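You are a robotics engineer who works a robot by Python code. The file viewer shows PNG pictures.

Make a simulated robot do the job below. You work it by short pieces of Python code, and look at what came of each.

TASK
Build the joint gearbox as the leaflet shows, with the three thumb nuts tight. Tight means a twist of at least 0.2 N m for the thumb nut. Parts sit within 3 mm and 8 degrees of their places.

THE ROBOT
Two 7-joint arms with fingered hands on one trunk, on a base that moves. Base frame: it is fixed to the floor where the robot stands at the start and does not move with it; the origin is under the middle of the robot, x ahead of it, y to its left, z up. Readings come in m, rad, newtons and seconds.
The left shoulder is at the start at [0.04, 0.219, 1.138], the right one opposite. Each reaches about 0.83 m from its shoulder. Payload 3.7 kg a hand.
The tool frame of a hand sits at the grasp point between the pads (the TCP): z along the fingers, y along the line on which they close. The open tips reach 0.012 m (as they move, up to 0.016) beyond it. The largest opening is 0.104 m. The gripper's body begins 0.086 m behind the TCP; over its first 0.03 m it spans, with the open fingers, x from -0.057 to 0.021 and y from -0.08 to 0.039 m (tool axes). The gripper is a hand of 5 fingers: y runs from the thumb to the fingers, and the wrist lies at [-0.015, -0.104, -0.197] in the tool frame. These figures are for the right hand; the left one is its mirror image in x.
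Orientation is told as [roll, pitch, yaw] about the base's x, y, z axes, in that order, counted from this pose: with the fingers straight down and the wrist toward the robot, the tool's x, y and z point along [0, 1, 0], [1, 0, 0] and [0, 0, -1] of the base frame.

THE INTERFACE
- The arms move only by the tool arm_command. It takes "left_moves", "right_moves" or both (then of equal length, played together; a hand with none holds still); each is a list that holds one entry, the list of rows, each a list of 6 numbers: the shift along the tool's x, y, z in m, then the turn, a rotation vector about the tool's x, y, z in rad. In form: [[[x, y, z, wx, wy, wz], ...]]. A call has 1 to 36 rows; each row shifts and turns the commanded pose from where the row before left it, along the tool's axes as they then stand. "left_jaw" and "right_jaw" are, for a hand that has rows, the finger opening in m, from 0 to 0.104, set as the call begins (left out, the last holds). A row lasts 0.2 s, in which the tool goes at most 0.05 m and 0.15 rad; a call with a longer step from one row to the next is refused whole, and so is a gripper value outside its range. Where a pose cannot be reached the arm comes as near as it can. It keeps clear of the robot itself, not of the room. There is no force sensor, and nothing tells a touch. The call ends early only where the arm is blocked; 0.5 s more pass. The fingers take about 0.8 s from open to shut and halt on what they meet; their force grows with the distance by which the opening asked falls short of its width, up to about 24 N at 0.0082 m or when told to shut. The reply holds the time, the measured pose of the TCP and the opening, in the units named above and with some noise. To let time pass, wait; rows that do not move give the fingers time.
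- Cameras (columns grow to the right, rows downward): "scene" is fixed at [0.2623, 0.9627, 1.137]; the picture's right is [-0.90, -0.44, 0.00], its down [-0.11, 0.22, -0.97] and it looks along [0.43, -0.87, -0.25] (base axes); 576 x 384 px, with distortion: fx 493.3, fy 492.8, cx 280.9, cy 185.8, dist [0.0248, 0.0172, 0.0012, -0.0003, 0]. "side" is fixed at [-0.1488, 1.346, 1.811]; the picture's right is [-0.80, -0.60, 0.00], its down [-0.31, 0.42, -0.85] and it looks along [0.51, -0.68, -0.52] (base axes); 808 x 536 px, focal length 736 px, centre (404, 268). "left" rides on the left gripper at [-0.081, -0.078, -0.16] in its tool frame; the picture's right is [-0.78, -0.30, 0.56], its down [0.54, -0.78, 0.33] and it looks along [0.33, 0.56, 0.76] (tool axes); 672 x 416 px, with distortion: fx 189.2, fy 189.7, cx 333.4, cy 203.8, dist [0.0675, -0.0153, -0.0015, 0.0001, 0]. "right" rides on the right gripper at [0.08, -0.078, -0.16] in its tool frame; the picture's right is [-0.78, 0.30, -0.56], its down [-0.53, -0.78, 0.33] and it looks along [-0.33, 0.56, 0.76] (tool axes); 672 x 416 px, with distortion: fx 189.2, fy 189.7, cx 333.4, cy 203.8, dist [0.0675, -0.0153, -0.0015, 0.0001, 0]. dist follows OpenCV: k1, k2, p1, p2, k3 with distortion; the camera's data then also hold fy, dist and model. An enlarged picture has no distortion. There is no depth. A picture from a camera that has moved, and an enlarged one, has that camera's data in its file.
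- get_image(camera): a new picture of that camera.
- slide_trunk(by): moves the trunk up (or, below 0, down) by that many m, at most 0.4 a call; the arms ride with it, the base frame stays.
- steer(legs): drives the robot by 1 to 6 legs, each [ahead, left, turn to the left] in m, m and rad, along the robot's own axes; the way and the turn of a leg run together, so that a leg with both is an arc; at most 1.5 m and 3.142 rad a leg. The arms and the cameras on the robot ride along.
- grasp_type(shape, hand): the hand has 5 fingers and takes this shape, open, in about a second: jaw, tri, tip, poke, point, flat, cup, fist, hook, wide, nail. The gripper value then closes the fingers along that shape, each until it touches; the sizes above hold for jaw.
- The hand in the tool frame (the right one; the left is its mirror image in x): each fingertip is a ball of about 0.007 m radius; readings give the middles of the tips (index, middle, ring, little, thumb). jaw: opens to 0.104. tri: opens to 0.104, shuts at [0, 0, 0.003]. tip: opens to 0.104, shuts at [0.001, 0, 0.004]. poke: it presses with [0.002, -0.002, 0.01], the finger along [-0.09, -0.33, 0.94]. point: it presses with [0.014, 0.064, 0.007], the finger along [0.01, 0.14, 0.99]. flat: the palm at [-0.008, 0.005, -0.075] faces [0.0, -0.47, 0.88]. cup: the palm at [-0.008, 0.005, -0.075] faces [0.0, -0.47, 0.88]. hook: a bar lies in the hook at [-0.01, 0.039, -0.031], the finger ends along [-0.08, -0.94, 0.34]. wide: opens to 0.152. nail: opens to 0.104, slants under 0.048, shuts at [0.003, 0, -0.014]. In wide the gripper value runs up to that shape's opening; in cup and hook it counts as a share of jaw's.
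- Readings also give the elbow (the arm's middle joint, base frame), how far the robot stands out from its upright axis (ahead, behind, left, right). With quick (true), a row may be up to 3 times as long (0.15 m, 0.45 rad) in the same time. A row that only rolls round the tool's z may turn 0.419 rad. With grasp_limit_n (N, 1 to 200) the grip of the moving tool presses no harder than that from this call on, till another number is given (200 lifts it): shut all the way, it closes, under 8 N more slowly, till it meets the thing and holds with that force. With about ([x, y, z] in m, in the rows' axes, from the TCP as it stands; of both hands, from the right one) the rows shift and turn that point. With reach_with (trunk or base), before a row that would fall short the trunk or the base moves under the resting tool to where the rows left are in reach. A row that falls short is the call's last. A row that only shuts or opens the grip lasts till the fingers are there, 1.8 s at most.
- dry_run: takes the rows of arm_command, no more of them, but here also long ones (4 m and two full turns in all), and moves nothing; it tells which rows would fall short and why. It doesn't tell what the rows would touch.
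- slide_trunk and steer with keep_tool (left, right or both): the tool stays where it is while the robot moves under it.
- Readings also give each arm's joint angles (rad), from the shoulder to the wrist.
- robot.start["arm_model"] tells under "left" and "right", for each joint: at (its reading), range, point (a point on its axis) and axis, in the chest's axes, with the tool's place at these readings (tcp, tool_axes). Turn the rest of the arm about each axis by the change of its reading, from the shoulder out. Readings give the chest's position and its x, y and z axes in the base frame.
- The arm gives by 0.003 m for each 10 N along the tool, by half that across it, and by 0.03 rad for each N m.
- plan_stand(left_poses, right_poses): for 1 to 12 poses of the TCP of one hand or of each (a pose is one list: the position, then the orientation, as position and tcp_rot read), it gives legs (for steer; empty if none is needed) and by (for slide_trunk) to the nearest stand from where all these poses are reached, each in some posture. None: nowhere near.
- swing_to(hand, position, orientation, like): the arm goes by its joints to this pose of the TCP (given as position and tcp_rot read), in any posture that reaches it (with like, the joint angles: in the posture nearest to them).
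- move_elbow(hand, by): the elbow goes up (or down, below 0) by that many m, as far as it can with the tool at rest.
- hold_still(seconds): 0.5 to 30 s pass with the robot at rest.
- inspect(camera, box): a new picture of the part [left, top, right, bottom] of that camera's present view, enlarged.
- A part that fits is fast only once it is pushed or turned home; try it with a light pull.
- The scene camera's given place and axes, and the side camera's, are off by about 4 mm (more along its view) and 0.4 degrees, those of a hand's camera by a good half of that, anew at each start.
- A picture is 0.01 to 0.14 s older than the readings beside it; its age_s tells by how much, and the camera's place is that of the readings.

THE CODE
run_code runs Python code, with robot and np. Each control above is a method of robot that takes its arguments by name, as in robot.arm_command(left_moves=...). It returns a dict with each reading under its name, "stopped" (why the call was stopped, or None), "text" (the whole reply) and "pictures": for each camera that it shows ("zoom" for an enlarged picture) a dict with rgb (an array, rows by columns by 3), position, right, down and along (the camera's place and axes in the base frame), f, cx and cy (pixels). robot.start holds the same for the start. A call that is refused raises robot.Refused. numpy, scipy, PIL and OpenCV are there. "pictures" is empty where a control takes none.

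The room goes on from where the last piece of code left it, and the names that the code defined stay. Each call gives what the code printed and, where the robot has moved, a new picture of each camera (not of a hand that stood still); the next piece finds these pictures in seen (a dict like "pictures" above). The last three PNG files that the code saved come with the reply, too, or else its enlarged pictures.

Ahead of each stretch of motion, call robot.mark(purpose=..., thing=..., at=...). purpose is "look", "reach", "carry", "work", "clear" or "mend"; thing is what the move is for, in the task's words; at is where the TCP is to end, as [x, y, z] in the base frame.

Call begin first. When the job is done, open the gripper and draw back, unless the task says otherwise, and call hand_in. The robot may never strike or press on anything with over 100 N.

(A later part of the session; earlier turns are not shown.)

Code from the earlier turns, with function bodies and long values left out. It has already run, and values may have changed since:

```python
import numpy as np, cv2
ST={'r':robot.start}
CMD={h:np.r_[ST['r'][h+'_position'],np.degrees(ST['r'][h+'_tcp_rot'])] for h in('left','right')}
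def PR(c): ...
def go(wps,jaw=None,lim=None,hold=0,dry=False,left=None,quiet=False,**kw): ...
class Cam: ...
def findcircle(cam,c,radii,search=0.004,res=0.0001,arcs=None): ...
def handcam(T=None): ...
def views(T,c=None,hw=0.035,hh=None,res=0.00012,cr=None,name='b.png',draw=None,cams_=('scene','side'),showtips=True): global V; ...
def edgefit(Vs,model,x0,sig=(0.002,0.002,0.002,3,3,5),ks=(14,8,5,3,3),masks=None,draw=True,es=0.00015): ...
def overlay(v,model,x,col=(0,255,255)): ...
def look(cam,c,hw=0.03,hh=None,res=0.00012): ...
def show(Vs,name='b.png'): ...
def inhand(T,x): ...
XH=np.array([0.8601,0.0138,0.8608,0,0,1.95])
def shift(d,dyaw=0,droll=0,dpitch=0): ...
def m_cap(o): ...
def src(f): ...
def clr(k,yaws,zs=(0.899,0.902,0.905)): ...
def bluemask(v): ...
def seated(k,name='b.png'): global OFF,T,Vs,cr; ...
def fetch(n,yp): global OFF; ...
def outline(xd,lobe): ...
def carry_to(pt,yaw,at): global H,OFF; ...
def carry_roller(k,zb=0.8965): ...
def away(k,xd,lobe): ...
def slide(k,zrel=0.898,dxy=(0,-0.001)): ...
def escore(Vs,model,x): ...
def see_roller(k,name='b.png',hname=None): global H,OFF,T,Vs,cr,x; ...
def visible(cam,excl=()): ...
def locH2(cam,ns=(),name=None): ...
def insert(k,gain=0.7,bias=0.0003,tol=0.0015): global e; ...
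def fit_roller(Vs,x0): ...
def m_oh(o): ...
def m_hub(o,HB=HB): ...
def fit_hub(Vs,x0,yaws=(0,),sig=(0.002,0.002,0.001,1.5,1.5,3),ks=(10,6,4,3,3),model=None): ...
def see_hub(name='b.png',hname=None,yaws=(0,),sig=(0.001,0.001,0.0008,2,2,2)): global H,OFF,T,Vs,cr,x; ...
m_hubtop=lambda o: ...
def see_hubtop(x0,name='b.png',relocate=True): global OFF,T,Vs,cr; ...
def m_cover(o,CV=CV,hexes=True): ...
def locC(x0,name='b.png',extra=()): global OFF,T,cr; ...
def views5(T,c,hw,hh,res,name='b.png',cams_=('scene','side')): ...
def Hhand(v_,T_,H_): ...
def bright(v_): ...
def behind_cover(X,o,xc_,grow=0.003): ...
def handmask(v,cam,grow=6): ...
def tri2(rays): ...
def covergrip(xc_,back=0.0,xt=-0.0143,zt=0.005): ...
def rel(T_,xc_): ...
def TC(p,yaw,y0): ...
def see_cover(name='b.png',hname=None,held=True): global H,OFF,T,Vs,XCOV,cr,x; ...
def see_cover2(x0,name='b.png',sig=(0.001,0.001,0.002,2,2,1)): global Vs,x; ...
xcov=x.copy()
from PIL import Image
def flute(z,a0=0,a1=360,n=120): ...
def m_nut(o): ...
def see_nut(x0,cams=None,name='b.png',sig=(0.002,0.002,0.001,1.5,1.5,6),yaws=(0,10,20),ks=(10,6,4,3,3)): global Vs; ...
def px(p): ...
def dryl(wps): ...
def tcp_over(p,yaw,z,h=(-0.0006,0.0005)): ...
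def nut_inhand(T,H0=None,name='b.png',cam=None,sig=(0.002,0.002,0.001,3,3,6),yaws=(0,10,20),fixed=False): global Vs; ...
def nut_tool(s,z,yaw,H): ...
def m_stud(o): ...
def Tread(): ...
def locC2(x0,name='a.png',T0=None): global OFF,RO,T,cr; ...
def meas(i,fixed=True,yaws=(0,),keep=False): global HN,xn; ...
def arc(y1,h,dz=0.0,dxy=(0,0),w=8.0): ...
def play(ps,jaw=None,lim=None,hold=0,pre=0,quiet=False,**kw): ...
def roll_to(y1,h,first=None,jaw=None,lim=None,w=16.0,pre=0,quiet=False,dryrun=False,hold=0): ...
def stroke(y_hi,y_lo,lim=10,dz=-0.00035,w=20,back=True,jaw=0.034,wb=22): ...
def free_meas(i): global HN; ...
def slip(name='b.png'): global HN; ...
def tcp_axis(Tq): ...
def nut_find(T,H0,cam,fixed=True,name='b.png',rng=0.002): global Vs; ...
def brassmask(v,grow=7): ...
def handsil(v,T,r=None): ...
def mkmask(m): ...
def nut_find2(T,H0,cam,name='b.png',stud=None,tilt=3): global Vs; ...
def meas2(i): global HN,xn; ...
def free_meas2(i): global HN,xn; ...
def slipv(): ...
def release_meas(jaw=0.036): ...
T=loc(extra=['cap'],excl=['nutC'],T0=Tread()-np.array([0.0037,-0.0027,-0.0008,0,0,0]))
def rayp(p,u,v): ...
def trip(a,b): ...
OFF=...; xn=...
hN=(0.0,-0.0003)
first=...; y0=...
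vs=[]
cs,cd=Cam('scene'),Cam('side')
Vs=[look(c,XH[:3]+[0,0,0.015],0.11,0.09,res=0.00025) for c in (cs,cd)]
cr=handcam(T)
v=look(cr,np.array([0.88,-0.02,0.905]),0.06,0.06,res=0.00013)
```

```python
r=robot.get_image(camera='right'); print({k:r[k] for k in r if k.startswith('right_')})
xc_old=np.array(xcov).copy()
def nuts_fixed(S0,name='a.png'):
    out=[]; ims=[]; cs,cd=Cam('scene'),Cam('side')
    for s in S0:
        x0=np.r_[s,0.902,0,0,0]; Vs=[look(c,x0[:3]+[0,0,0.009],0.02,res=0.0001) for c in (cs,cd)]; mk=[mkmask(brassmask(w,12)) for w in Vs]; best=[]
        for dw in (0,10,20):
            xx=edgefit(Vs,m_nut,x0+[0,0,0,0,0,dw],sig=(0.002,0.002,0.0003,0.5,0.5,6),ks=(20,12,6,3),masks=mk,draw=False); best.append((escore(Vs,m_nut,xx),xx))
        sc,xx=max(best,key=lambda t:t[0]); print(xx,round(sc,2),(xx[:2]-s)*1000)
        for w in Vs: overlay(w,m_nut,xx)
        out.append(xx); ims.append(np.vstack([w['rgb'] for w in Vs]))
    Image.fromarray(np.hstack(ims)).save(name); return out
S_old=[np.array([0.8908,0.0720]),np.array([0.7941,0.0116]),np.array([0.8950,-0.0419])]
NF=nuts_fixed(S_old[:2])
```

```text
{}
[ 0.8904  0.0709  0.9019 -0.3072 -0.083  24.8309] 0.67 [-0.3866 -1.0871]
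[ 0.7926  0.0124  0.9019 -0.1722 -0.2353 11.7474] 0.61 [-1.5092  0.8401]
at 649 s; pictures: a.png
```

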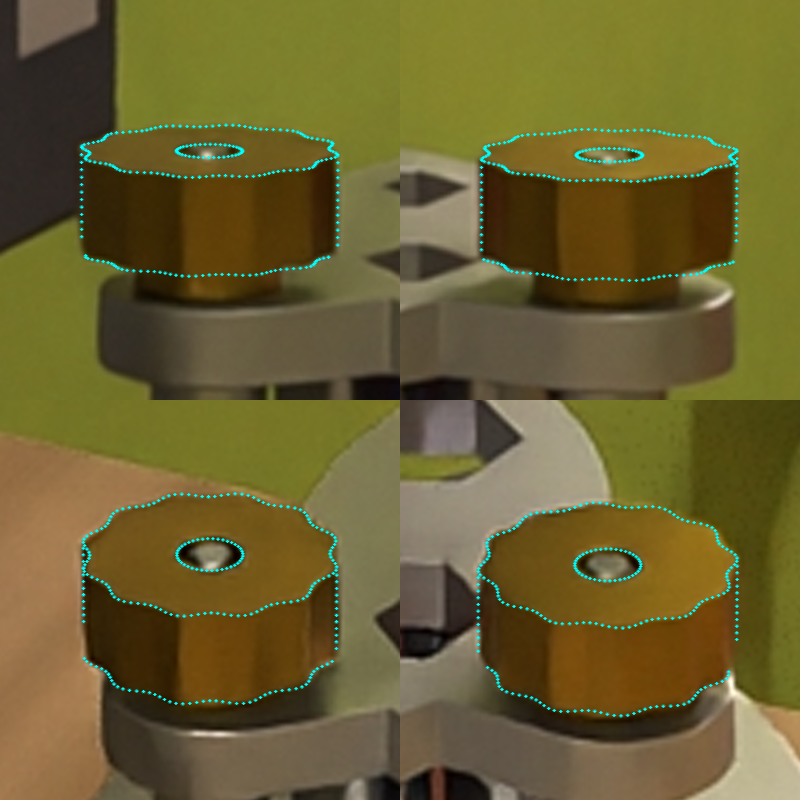

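```python
def rigid(A,B):
    A=np.array(A);B=np.array(B); a=A-A.mean(0); b=B-B.mean(0); th=np.arctan2((a[:,0]*b[:,1]-a[:,1]*b[:,0]).sum(),(a*b).sum())
    R=np.array([[np.cos(th),-np.sin(th)],[np.sin(th),np.cos(th)]]); return (lambda p:R@(np.array(p)-A.mean(0))+B.mean(0)),np.degrees(th)
f_,th_=rigid(S_old[:2],[x[:2] for x in NF]); print(th_)
S=[f_(s) for s in S_old]; xcov=np.array(xc_old); xcov[:2]=f_(xc_old[:2]); xcov[5]+=th_; print(S,xcov)
r=robot.hold_still(seconds=0.5); ST['r']=r; print(r['right_position'],r['right_gripper_width'],r['right_fingertips'])
locC2(xcov,'a.png')
xn[2]=0.902; xn[:2]=S[2]; HN=inhand(T,xn); xn,HN=nut_find2(T,HN,cr,stud=2,tilt=0.5)
```

```text
-1.1208140146840586
[array([0.8904, 0.0709]), array([0.7926, 0.0124]), array([ 0.8924, -0.043 ])] [   0.8577    0.0131    0.8942    0.0596    0.0488 -179.0673]
[0.9003, -0.044, 0.9145] 0.0355 [[0.0094, 0.0255, 0.0041], [-0.0089, 0.0254, 0.0042], [-0.0252, -0.0066, -0.0551], [-0.0374, -0.0076, -0.0619], [-0.0008, -0.0261, 0.0028]]
T [  0.8947  -0.0426   0.9144  -0.1204   0.0376 -68.6714] cmd-T [ 8.09 -1.21  0.43  0.12 -0.04  0.67] read-T [ 5.61 -1.36  0.12] score 0.26
hand only [ 0.8922 -0.0428  0.9021 -0.0371  0.2983 47.3011] 0.41
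nut [ 0.8921 -0.043   0.9019  0.0116  0.8197 47.4723] 0.41 in hand [-2.5491 -0.6224 12.4531]
nut - stud [-0.3438  0.0413] collar over cover -0.06
at 650 s; pictures: scene, right, side, a.png, b.png
```

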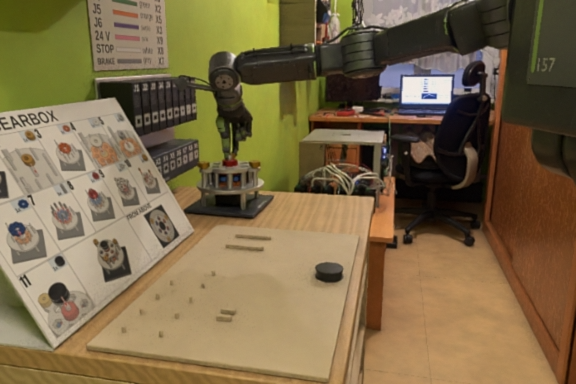

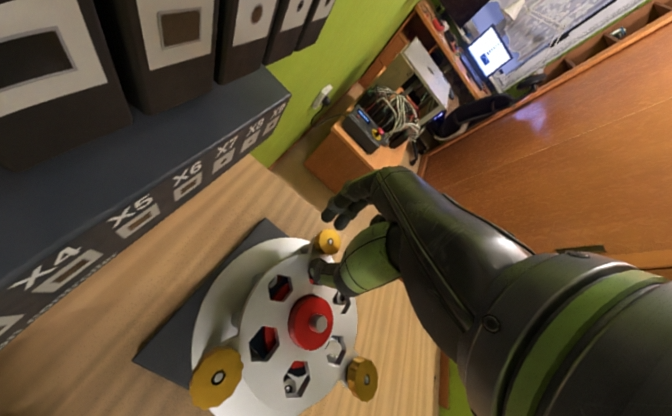

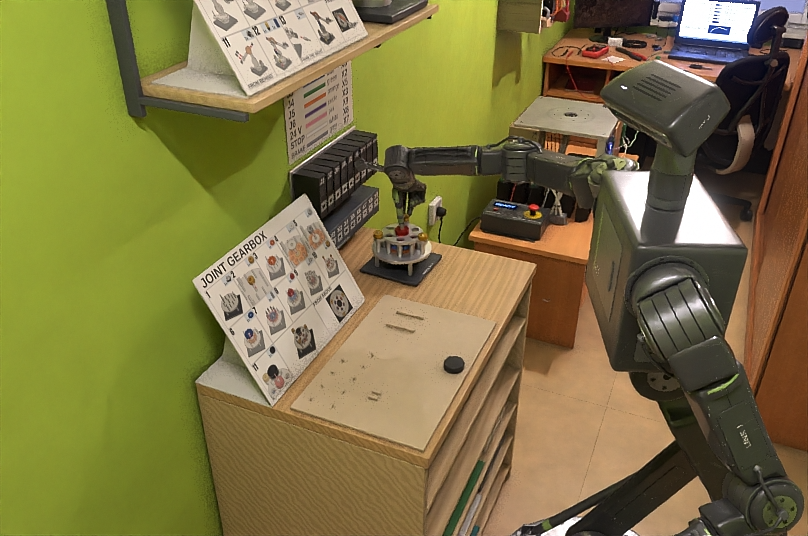

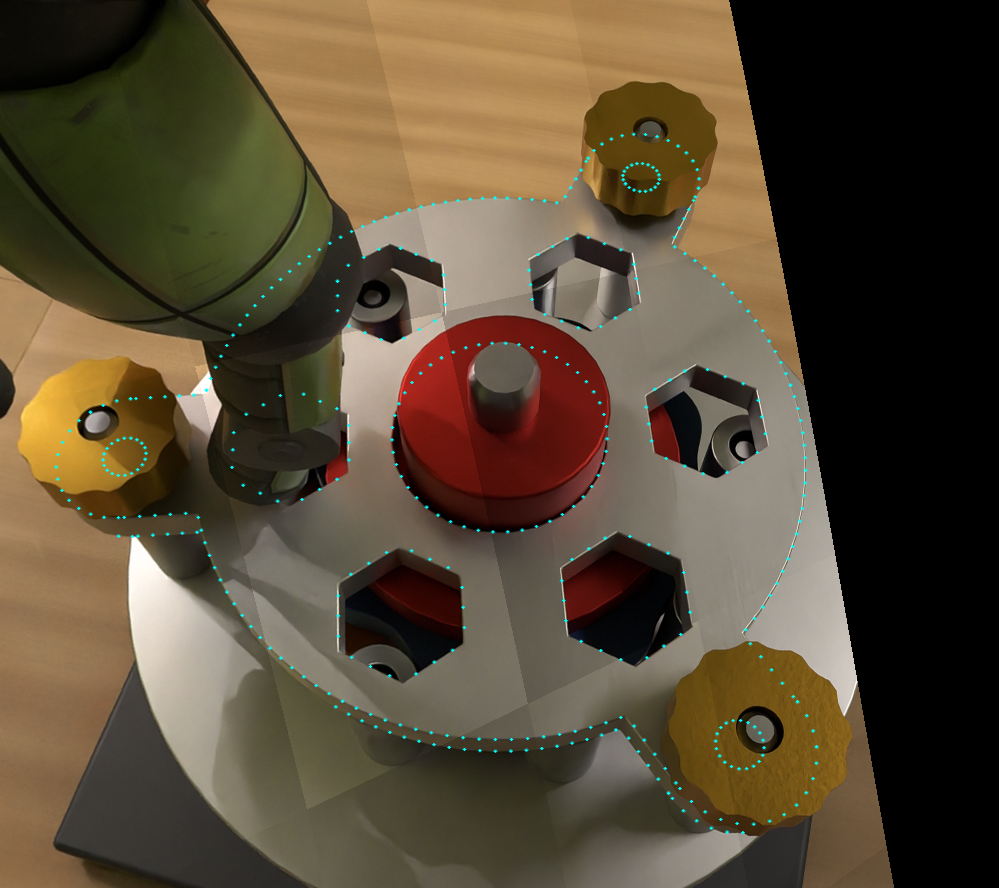

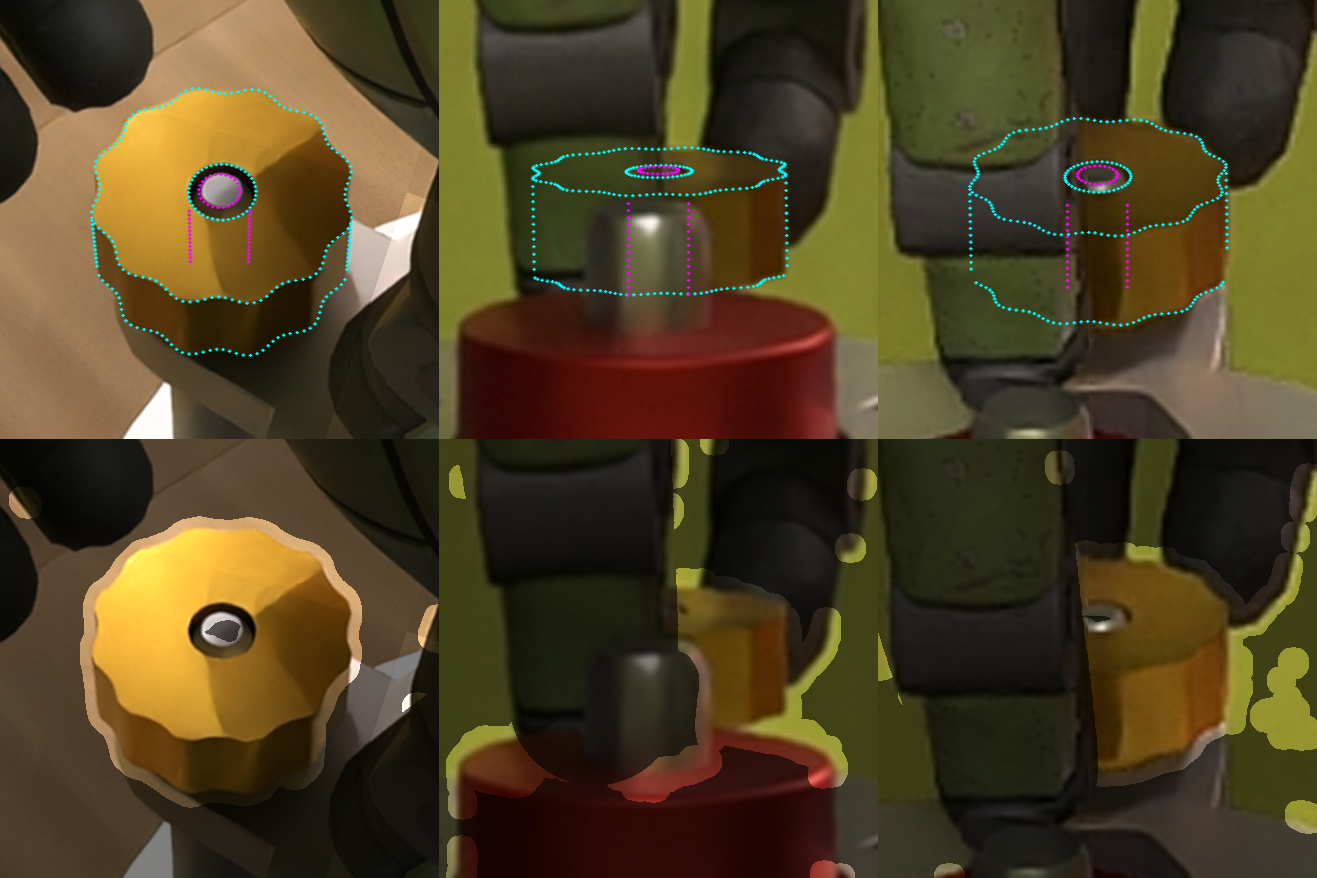

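```python
robot.mark(purpose='mend',thing='thumb nut',at=[S[2][0],S[2][1],0.914])
S[2]=np.array([0.8922,-0.0429])
def axis_shift(i,off,z,h):
    "first-row shift that puts the tool point h on stud i"
    c=CMD['right']; _,R=PR(c); ax=c[:3]+R@np.array([h[0],h[1],0]); return np.r_[S[i]+np.array(off),z]-ax
hN=(0.0,-0.0005)
roll_to(45,hN,first=axis_shift(2,(0.0077,-0.0018),0.9147,hN),jaw=0.034,w=22,quiet=True)
locC2(xcov,None); vs=[]; v,y0=slipv(); vs.append(v)
go([],hold=1,jaw=0.0115,lim=200,quiet=True); v,y0=slipv(); vs.append(v)
for yy in (30,15):
    roll_to(yy,hN,w=9,quiet=True)
    v,y=slipv(); vs.append(v); print(ST['r']['right_position'],np.degrees(ST['r']['right_tcp_rot']))
show(vs,'a.png')
```

```text
T [ 0.8918 -0.0415  0.9146  0.09   -0.2117 44.1857] cmd-T [ 8.45 -2.81  0.14 -0.09  0.21  0.81] read-T [ 5.89 -1.66 -0.76] score 0.28
   cmd yaw 45.0 lag -0.82 nut in hand yaw 3.0 nut yaw mod30 18.0 pos [-1.3 -0.8 12.1] sc 0.41 w 0.0335 [[0.0093, 0.0235, 0.0035], [-0.0092, 0.0239, 0.0041], [-0.0005, -0.0249, 0.0034]]
   cmd yaw 45.0 lag -0.77 nut in hand yaw 3.5 nut yaw mod30 18.5 pos [-1.8  0.9 12.2] sc 0.29 w 0.0199 [[0.0091, 0.0142, 0.0036], [-0.0088, 0.0169, 0.0033], [0.001, -0.0152, 0.0027]]
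   cmd yaw 30.0 lag -0.44 nut in hand yaw 17.8 nut yaw mod30 17.8 pos [-2.5  1.1 12. ] sc 0.28 w 0.0193 [[0.0091, 0.0142, 0.0036], [-0.0088, 0.0169, 0.0033], [-0.0037, -0.015, 0.0018]]
[0.8971, -0.0436, 0.9127] [ 0.2292  0.0573 29.5646]
   cmd yaw 15.0 lag 0.24 nut in hand yaw 28.1 nut yaw mod30 13.1 pos [-3.7  0.2 12.5] sc 0.12 w 0.0189 [[0.0082, 0.0126, 0.0034], [-0.0079, 0.0174, 0.0032], [-0.0045, -0.0146, 0.0023]]
[0.8961, -0.042, 0.9136] [ 0.1719 -0.0573 15.2407]
at 655 s; pictures: scene, right, side, a.png
```

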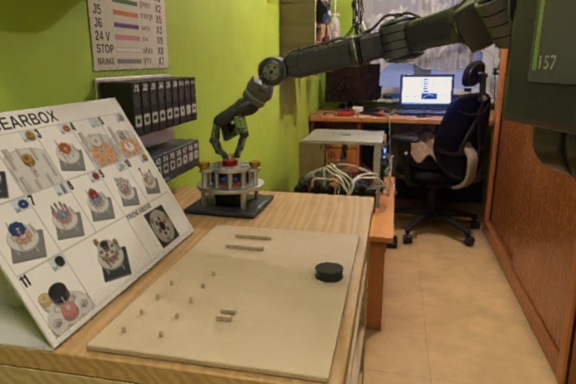

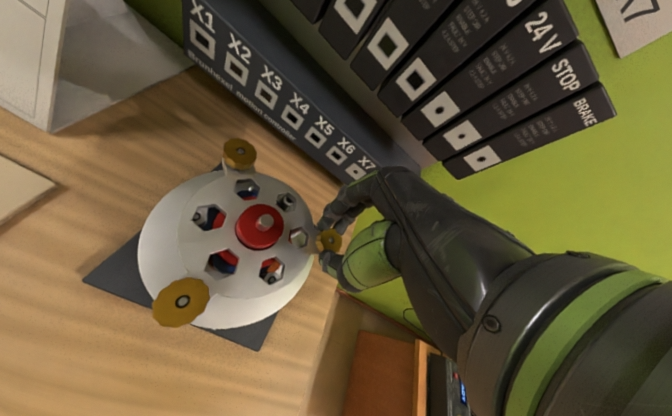

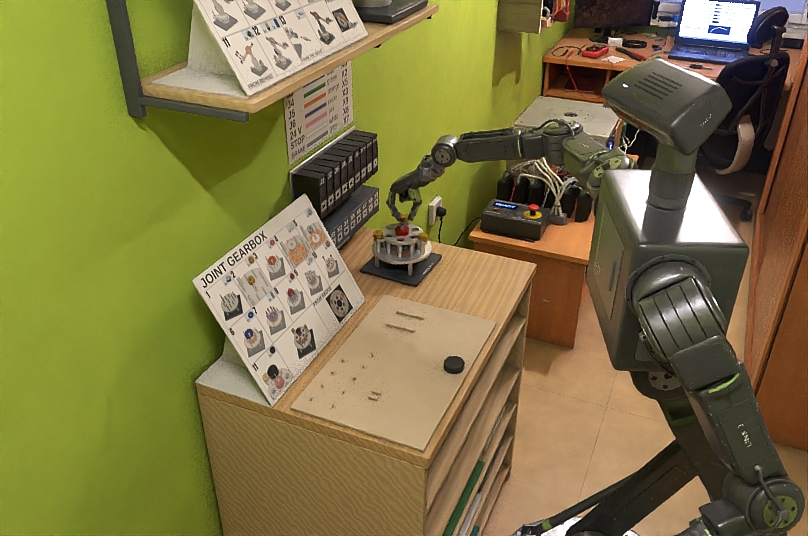

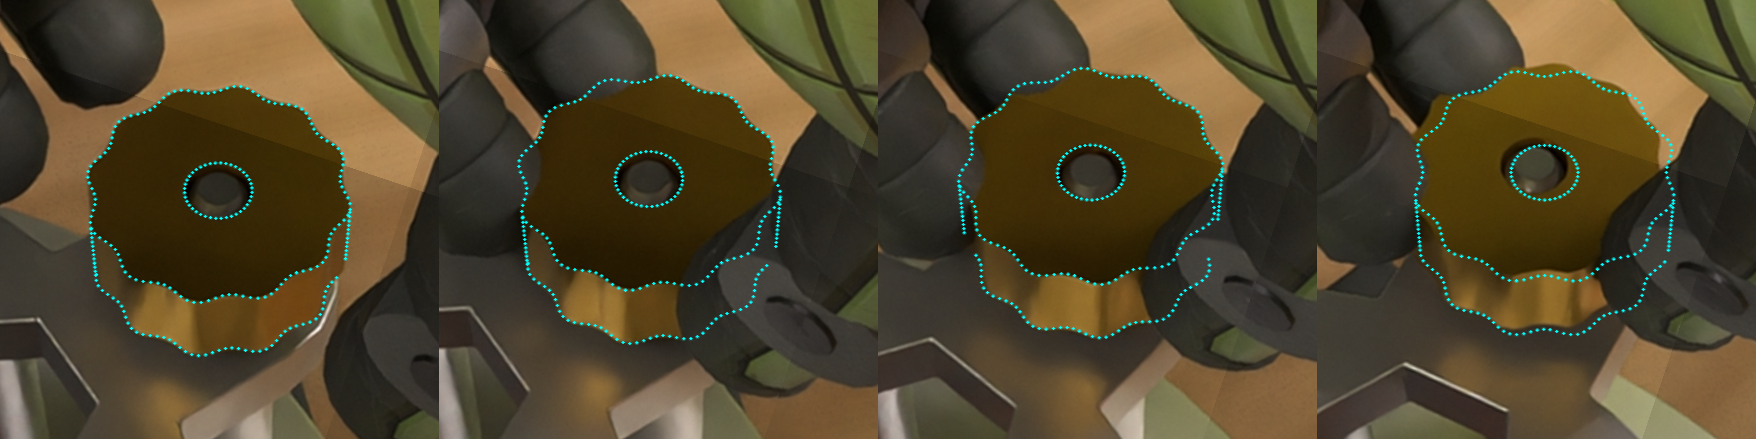

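```python
def slipv():
    Tq=CMD['right']-np.r_[OFF[:3],0,0,0]; cam=handcam(Tq); p,R=PR(Tq)
    x0=np.r_[p+R@np.array([-0.0015,0.0,0.0122]),0,0,Tq[5]]; v=look(cam,x0[:3]+[0,0,0.009],0.022,res=0.0001); best=[]
    mk=[mkmask(brassmask(v,12)&(1-handsil(v,Tq)))]
    c,_=findcircle(cam,x0[:3]+[0,0,0.014],[0.0033],search=0.005); x0[:2]=c[:2]
    for dx,dy in [(0,0),(0.001,0),(-0.001,0),(0,0.001),(0,-0.001)]:
        for dw in (0,10,20):
            xx=edgefit([v],m_nut,x0+[dx,dy,0,0,0,dw],sig=(0.002,0.002,0.0005,0.5,0.5,6),ks=(12,6,3),masks=mk,draw=False); best.append((escore([v],m_nut,xx),xx))
    sc,xx=max(best,key=lambda t:t[0]); overlay(v,m_nut,xx); r=ST['r']; y=(xx[5]-Tq[5])%30; lag=np.degrees(r['right_tcp_rot'][2])-Tq[5]
    print('   cmd yaw',round(Tq[5],1),'lag',round(lag,2),'nut in hand yaw',round(y,1),'nut yaw mod30',round((xx[5]+lag)%30,1),'pos',(inhand(Tq,xx)[0]*1000).round(1),'sc',round(sc,2),'w',r['right_gripper_width'],np.array(r['right_fingertips'])[[0,1,4]].tolist())
    return v,y
vs=[]; v,y=slipv(); vs.append(v); locC2(xcov,None)
show(vs,'a.png')
```

```text
cmd yaw 15.0 lag 0.24 nut in hand yaw 2.2 nut yaw mod30 17.5 pos [-3.3  1.3 11.9] sc 0.27 w 0.0189 [[0.0082, 0.0126, 0.0034], [-0.0079, 0.0174, 0.0032], [-0.0045, -0.0146, 0.0023]]
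T [ 0.8904 -0.0401  0.914   0.1019  0.0771 15.2956] cmd-T [ 9.96 -4.49  0.71 -0.1  -0.08 -0.3 ] read-T [ 5.68 -1.92 -0.39] score 0.29
at 655 s; pictures: a.png
```

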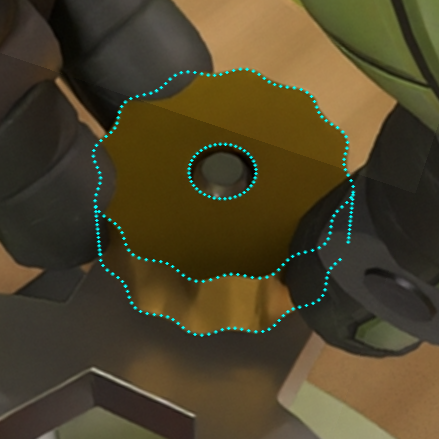

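```python
def twist(y1,dtool,w=7,jaw=None,lim=None):
    "turn about hN to yaw y1 while shifting by dtool (tool x, y)"
    c=CMD['right'].copy(); c[5]=y1; _,R=PR(c); d=R@np.array([dtool[0],dtool[1],0])
    return play(arc(y1,hN,dxy=d[:2],w=w),quiet=True,jaw=jaw,lim=lim)
twist(1,(-0.002,0.0012))
vs=[]; v,y=slipv(); vs.append(v); print(ST['r']['right_position'],np.degrees(ST['r']['right_tcp_rot'])); locC2(xcov,None)
show(vs,'a.png')
```

```text
cmd yaw 1.0 lag 0.09 nut in hand yaw 10.5 nut yaw mod30 11.6 pos [ 4.8  1.3 11.9] sc 0.29 w 0.0181 [[0.0093, 0.0168, 0.0039], [-0.0097, 0.0114, 0.0007], [0.0008, -0.0151, 0.0019]]
[0.897, -0.0494, 0.9129] [-0.0573  0.2292  1.0886]
T [ 0.8913 -0.0477  0.9136 -0.0692  0.1743  1.0048] cmd-T [10.36  1.08  1.14  0.07 -0.17 -0.  ] read-T [ 5.72 -1.65 -0.66] score 0.27
at 656 s; pictures: scene, right, side, a.png
```

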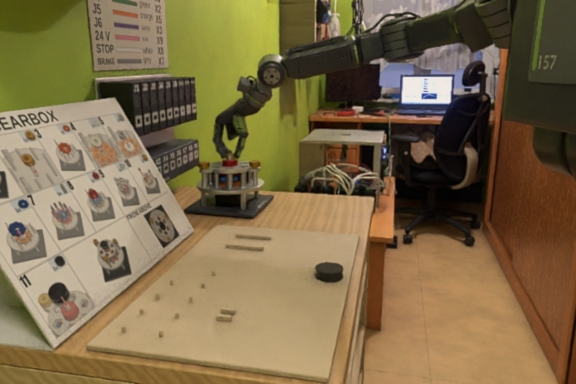

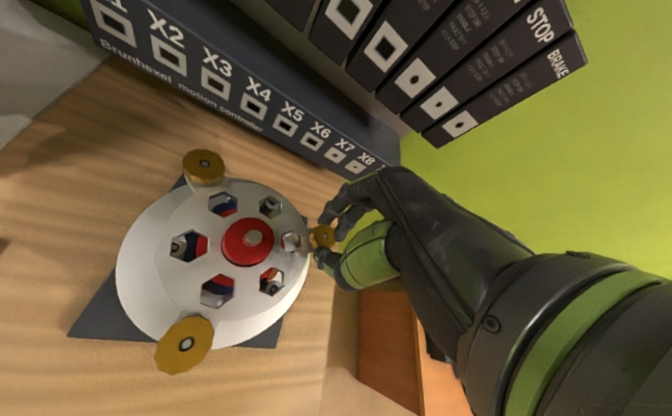

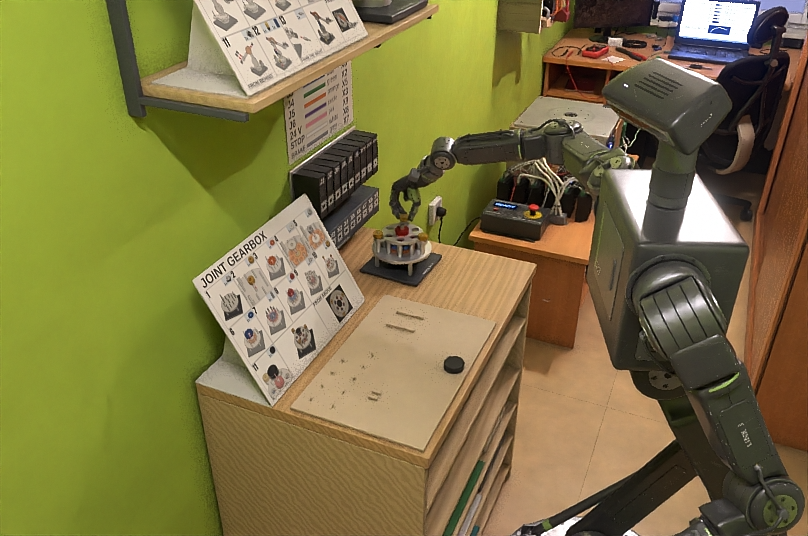

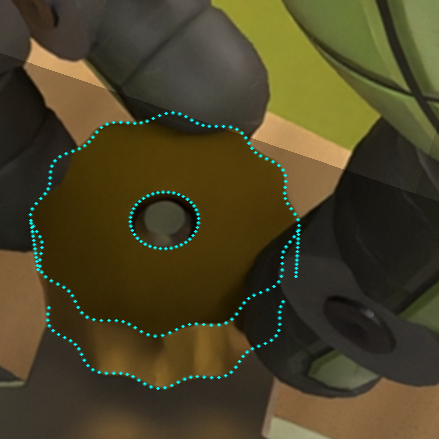

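```python
robot.mark(purpose='clear',thing='thumb nut',at=[S[2][0],S[2][1],0.95])
release_meas(0.038)
v,y=slipv()
NF=nuts_fixed(S[:2])
```

```text
T [ 0.8912 -0.0478  0.9136 -0.0667  0.1459  0.9738] cmd-T [10.4   1.1   1.07  0.07 -0.15  0.03] read-T [ 5.76 -1.63 -0.73] score 0.27
T [ 0.8937 -0.0447  0.9138 -0.0066  0.1488  0.5707] cmd-T [ 7.95 -1.95  0.9   0.01 -0.15  0.43] read-T [ 6.72 -1.68 -0.5 ] score 0.28
spring back: reading [ 0.11  0.   -0.63] camera [ 2.44  3.05  0.17  0.06  0.   -0.4 ]
   cmd yaw 1.0 lag -0.54 nut in hand yaw 13.0 nut yaw mod30 13.5 pos [ 1.9 -1.2 11.7] sc 0.41 w 0.0388 [[0.0085, 0.0264, 0.0039], [-0.0096, 0.0259, 0.0044], [0.0007, -0.0268, 0.0021]]
[ 0.8905  0.0709  0.9019 -0.2108 -0.2242 -3.9484] 0.69 [ 0.0449 -0.0494]
[ 0.7926  0.0124  0.9019 -0.1894 -0.2152 11.8137] 0.61 [0.039 0.   ]
at 658 s; pictures: scene, right, side, a.png
```

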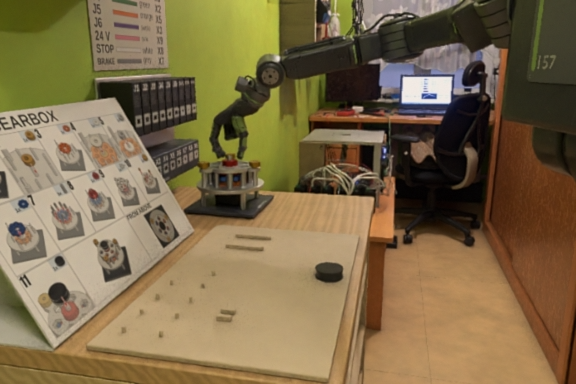

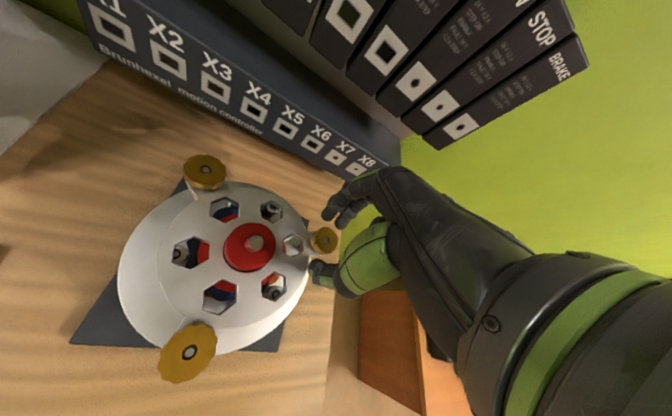

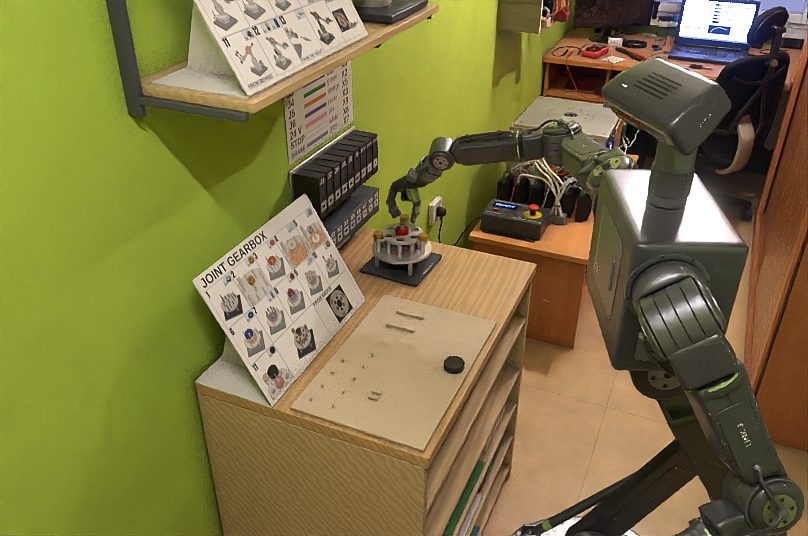

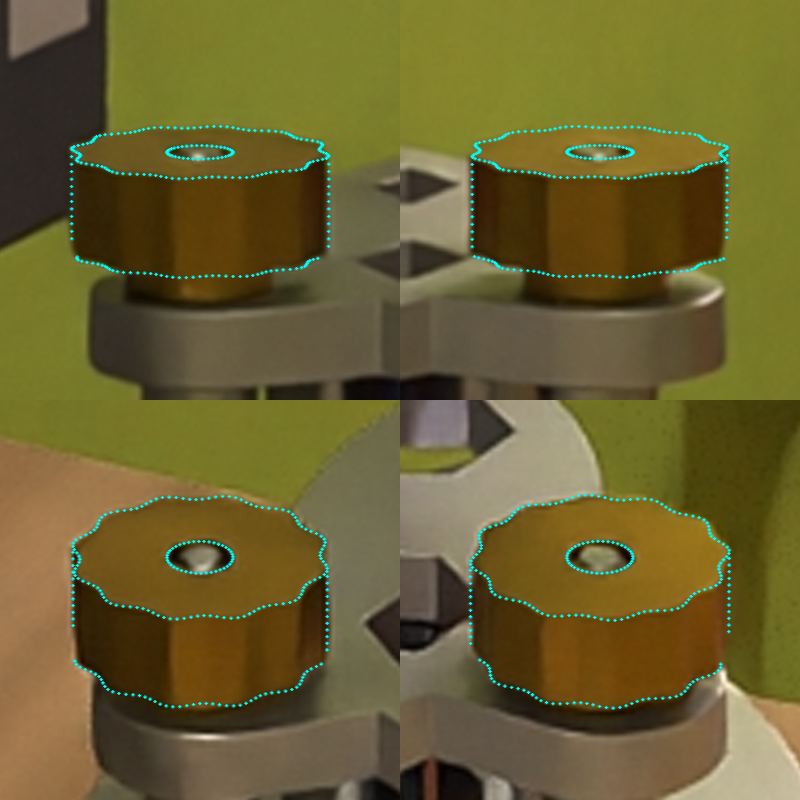

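```python
robot.mark(purpose='reach',thing='thumb nut',at=[S[0][0],S[0][1],0.914])
hN=(0.0,-0.0003)
O1=np.array([0.0068,-0.0032,0.0004,0,0,0])
tg=tcp_over(S[0],10,0.9140,h=hN)+O1; a=CMD['right'].copy(); a[2]=0.962; b=tg.copy(); b[2]=0.962
go([a,b,(tg,0.015)],blend=[0.022,0.022],v=0.035)
locC2(xcov,None); v,y0=slipv()
views(T,np.r_[S[0],0.912],0.035,res=0.00012,cr=cr)
```

```text
t 659.9 stop None pos [0.8977, 0.0704, 0.9128] rpy [ 0.17 -0.11  9.28] w 0.0388 q [1.025, 1.26, -1.136, 1.318, 1.079, -0.881, 0.62] chest [0.1419, 0.2282, 1.2021]
  rows 9 cmd [ 0.8975  0.0678  0.9144  0.      0.     10.    ] tips [[0.0085, 0.0264, 0.0039], [-0.0096, 0.0259, 0.0044], [0.0007, -0.0268, 0.0021]]
T [ 0.8912  0.0712  0.9133  0.138  -0.265   9.1316] cmd-T [ 6.31 -3.43  1.14 -0.14  0.27  0.87] read-T [ 6.48 -0.81 -0.46] score 0.25
   cmd yaw 10.0 lag -0.72 nut in hand yaw 16.4 nut yaw mod30 25.7 pos [-0.2 -0.6 11.6] sc 0.41 w 0.0388 [[0.0085, 0.0264, 0.0039], [-0.0096, 0.0259, 0.0044], [0.0007, -0.0268, 0.0021]]
at 660 s; pictures: scene, right, side, b.png
```

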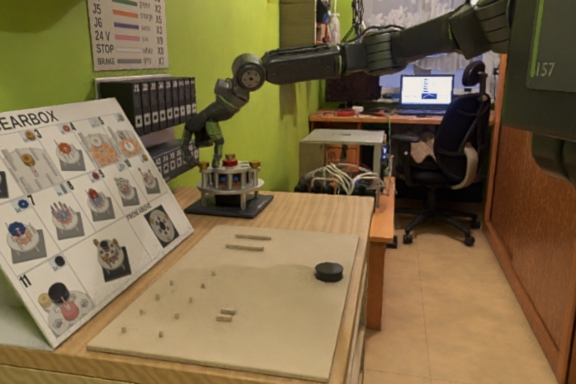

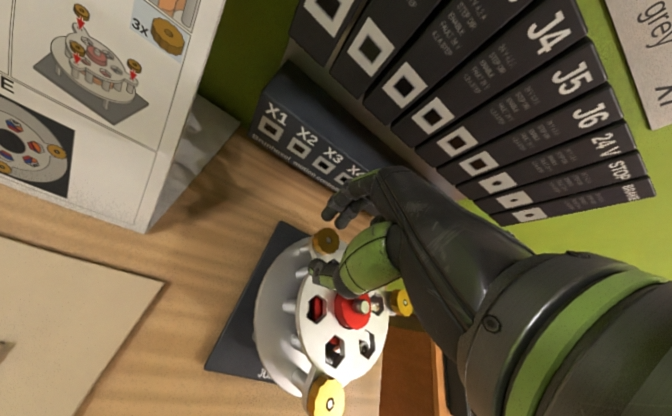

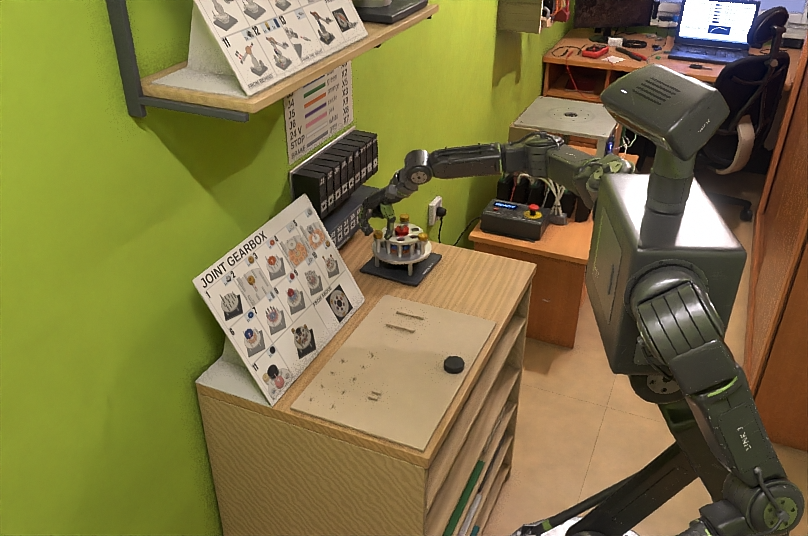

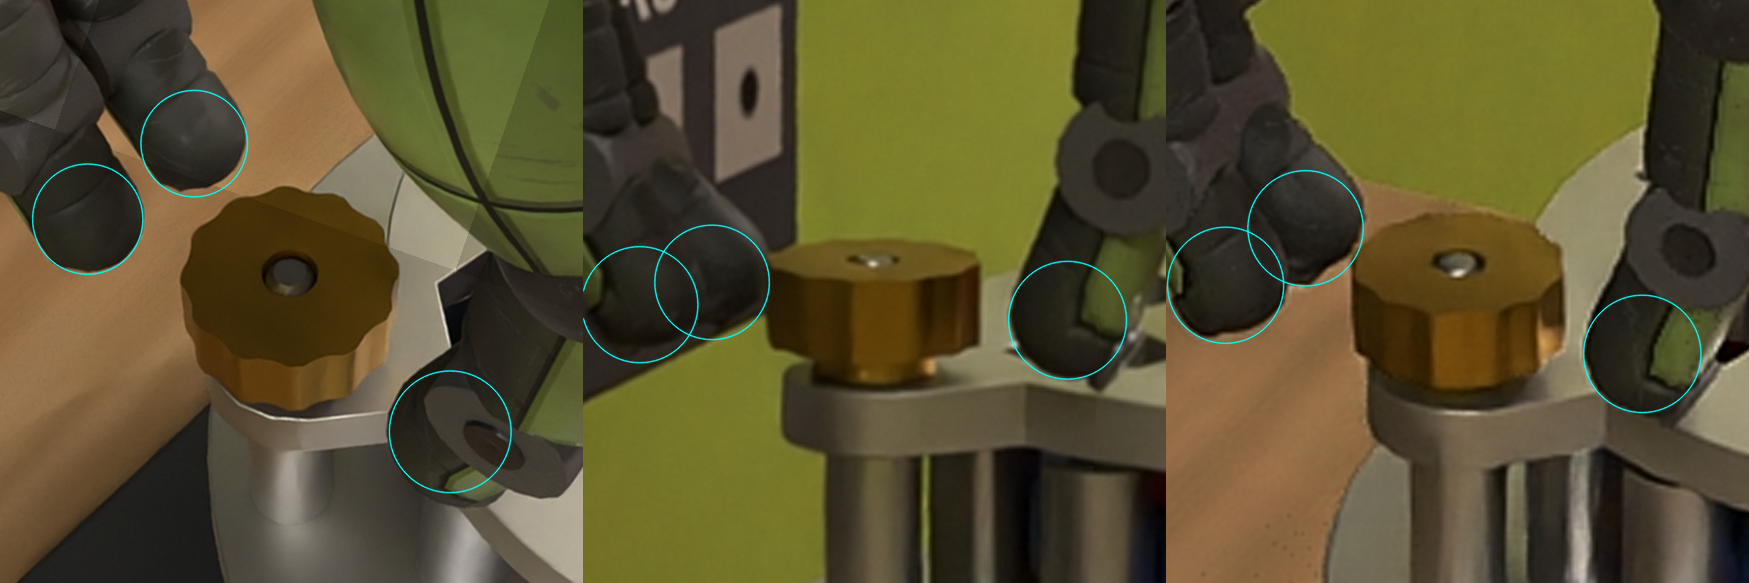

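```python
robot.mark(purpose='work',thing='thumb nut',at=[S[0][0],S[0][1],0.914])
go([],hold=1,jaw=0.0105,lim=200,quiet=True)
vs=[]
twist(-15,(-0.0006,0.0003),w=8); v,y=slipv(); vs.append(v)
twist(-28,(0,0),w=8); v,y=slipv(); vs.append(v)
show(vs,'a.png')
```

```text
cmd yaw -15.0 lag -0.01 nut in hand yaw 10.7 nut yaw mod30 25.7 pos [-2.  -0.3 11.7] sc 0.28 w 0.0164 [[0.0094, 0.0131, 0.0026], [-0.0095, 0.0144, 0.0029], [-0.0053, -0.0162, 0.002]]
   cmd yaw -28.0 lag -0.25 nut in hand yaw 24.6 nut yaw mod30 26.4 pos [ 2.7 -0.9 11.8] sc 0.34 w 0.0167 [[0.0085, 0.0146, 0.0018], [-0.0096, 0.0126, 0.0026], [-0.0043, -0.0164, 0.0023]]
at 663 s; pictures: scene, right, side, a.png
```

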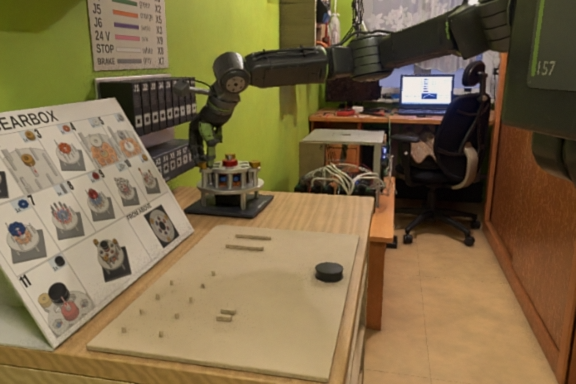

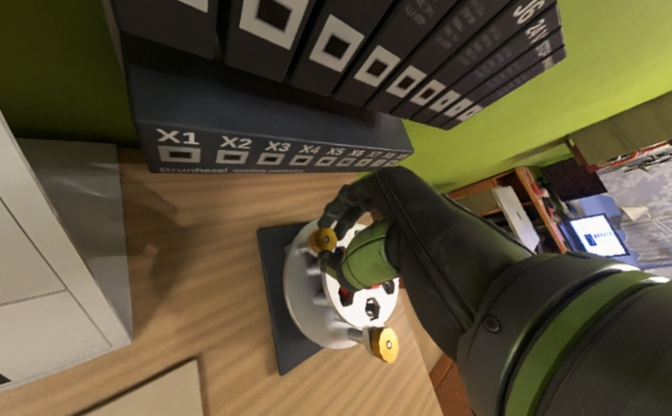

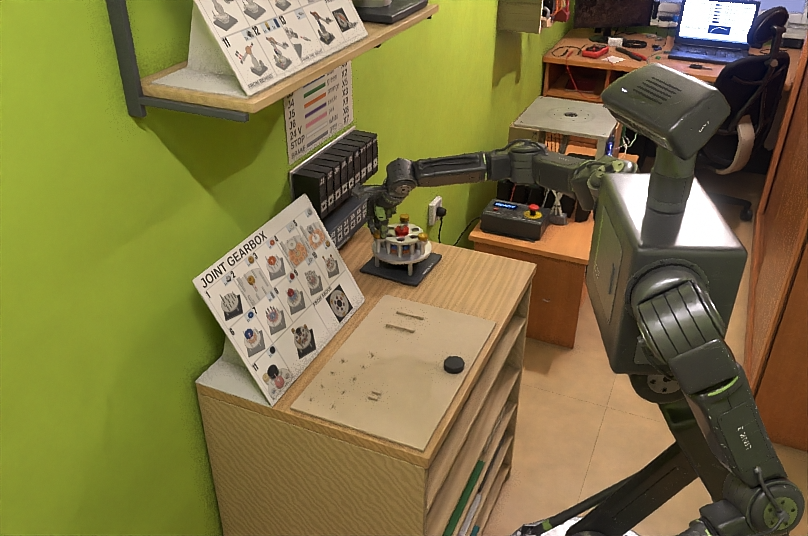

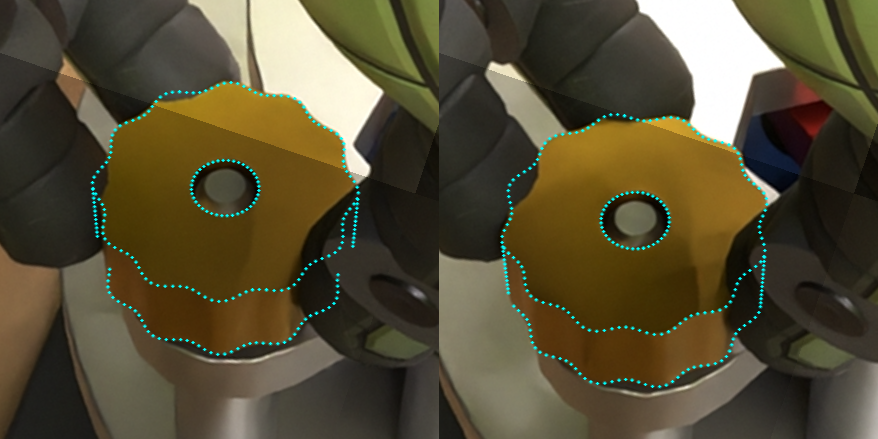

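```python
robot.mark(purpose='clear',thing='thumb nut',at=[S[0][0],S[0][1],0.96])
release_meas(0.040)
v,y=slipv()
cs,cd=Cam('scene'),Cam('side')
Vs=[look(c,np.array([0.5068,0.2925,0.818]),0.032,0.024,res=0.00008) for c in (cs,cd)]
xcp=fit_hub(Vs,[0.5068,0.2925,0.810,0,0,0],model=m_cap,sig=(0.002,0.002,0.0003,0.3,0.3,0.01))
show(Vs,'b.png')
z1=robot.inspect(camera='scene',box=[35,268,105,325])['pictures']['zoom']['rgb']; z2=robot.inspect(camera='scene',box=[88,232,148,285])['pictures']['zoom']['rgb']
Image.fromarray(np.hstack([z1,z2])).save('a.png')
```

```text
T [  0.89     0.0681   0.9137  -0.0034  -0.2648 -28.1815] cmd-T [ 7.64 -1.19  0.7   0.    0.26  0.18] read-T [ 5.9  -1.72 -0.7 ] score 0.19
T [  0.892    0.0693   0.9146   0.0831  -0.2152 -28.5428] cmd-T [ 5.67 -2.32 -0.16 -0.08  0.22  0.54] read-T [ 6.04 -0.95 -0.76] score 0.2
spring back: reading [ 0.    0.   -0.23] camera [ 1.97  1.13  0.85  0.09  0.05 -0.36]
   cmd yaw -28.0 lag -0.48 nut in hand yaw 24.2 nut yaw mod30 25.7 pos [ 1.2 -2.5 11.9] sc 0.4 w 0.0402 [[0.0088, 0.0275, 0.004], [-0.0086, 0.0274, 0.0038], [0.0001, -0.0279, 0.0029]]
fit [ 0.5069  0.2924  0.8099  0.5302  0.0476 -0.    ] 0.62
at 665 s; pictures: scene, right, side, b.png, a.png
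```

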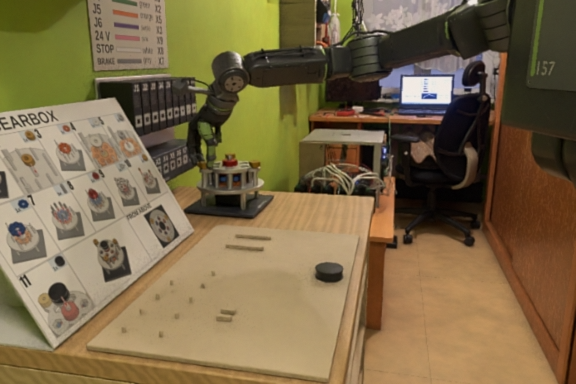

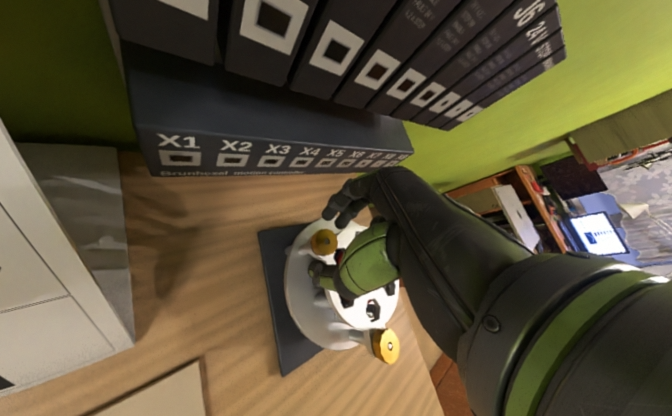

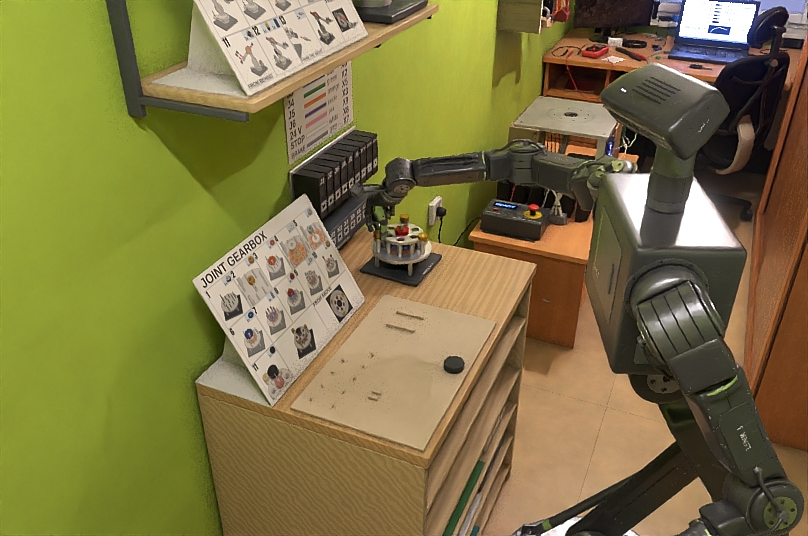

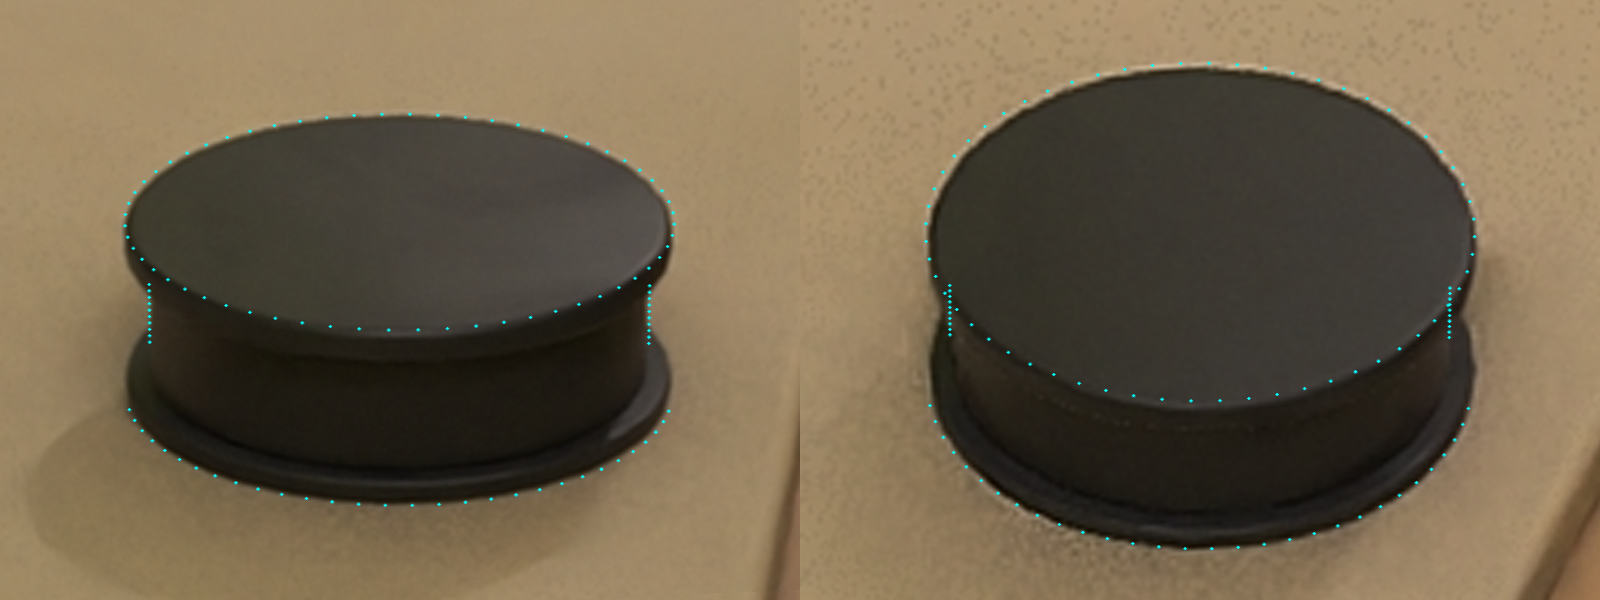

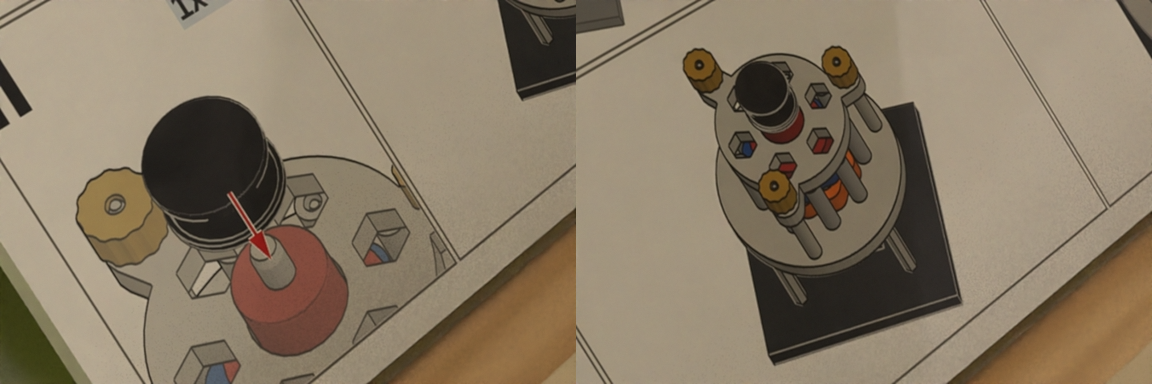

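```python
robot.mark(purpose='mend',thing='thumb nut',at=[S[0][0],S[0][1],0.914])
_,R=PR(CMD['right']); d=R@np.array([0.0007,-0.0012,0.0004])
go([shift(d)],v=0.004,hold=1,jaw=0.0105,lim=200,quiet=True)
vs=[]; v,y=slipv(); vs.append(v)
twist(-4,(0,0),w=8); v,y=slipv(); vs.append(v)
twist(8,(0,0),w=8); v,y=slipv(); vs.append(v)
show(vs,'a.png')
```

```text
cmd yaw -28.0 lag -0.48 nut in hand yaw 25.1 nut yaw mod30 26.7 pos [ 1.   0.3 11.8] sc 0.31 w 0.021 [[0.0078, 0.0161, 0.0027], [-0.0102, 0.0139, 0.0024], [-0.0004, -0.0171, 0.0021]]
   cmd yaw -4.0 lag -0.81 nut in hand yaw 1.1 nut yaw mod30 26.3 pos [ 4.3  0.2 11.9] sc 0.29 w 0.0197 [[0.007, 0.0171, 0.0028], [-0.0092, 0.0118, 0.0002], [0.004, -0.0158, 0.0023]]
   cmd yaw 8.0 lag -1.53 nut in hand yaw 25.1 nut yaw mod30 1.6 pos [ 4.   0.5 12. ] sc 0.28 w 0.0189 [[0.007, 0.0171, 0.0028], [-0.0101, 0.011, 0.0004], [0.0036, -0.0162, 0.0021]]
at 669 s; pictures: scene, right, side, a.png
```

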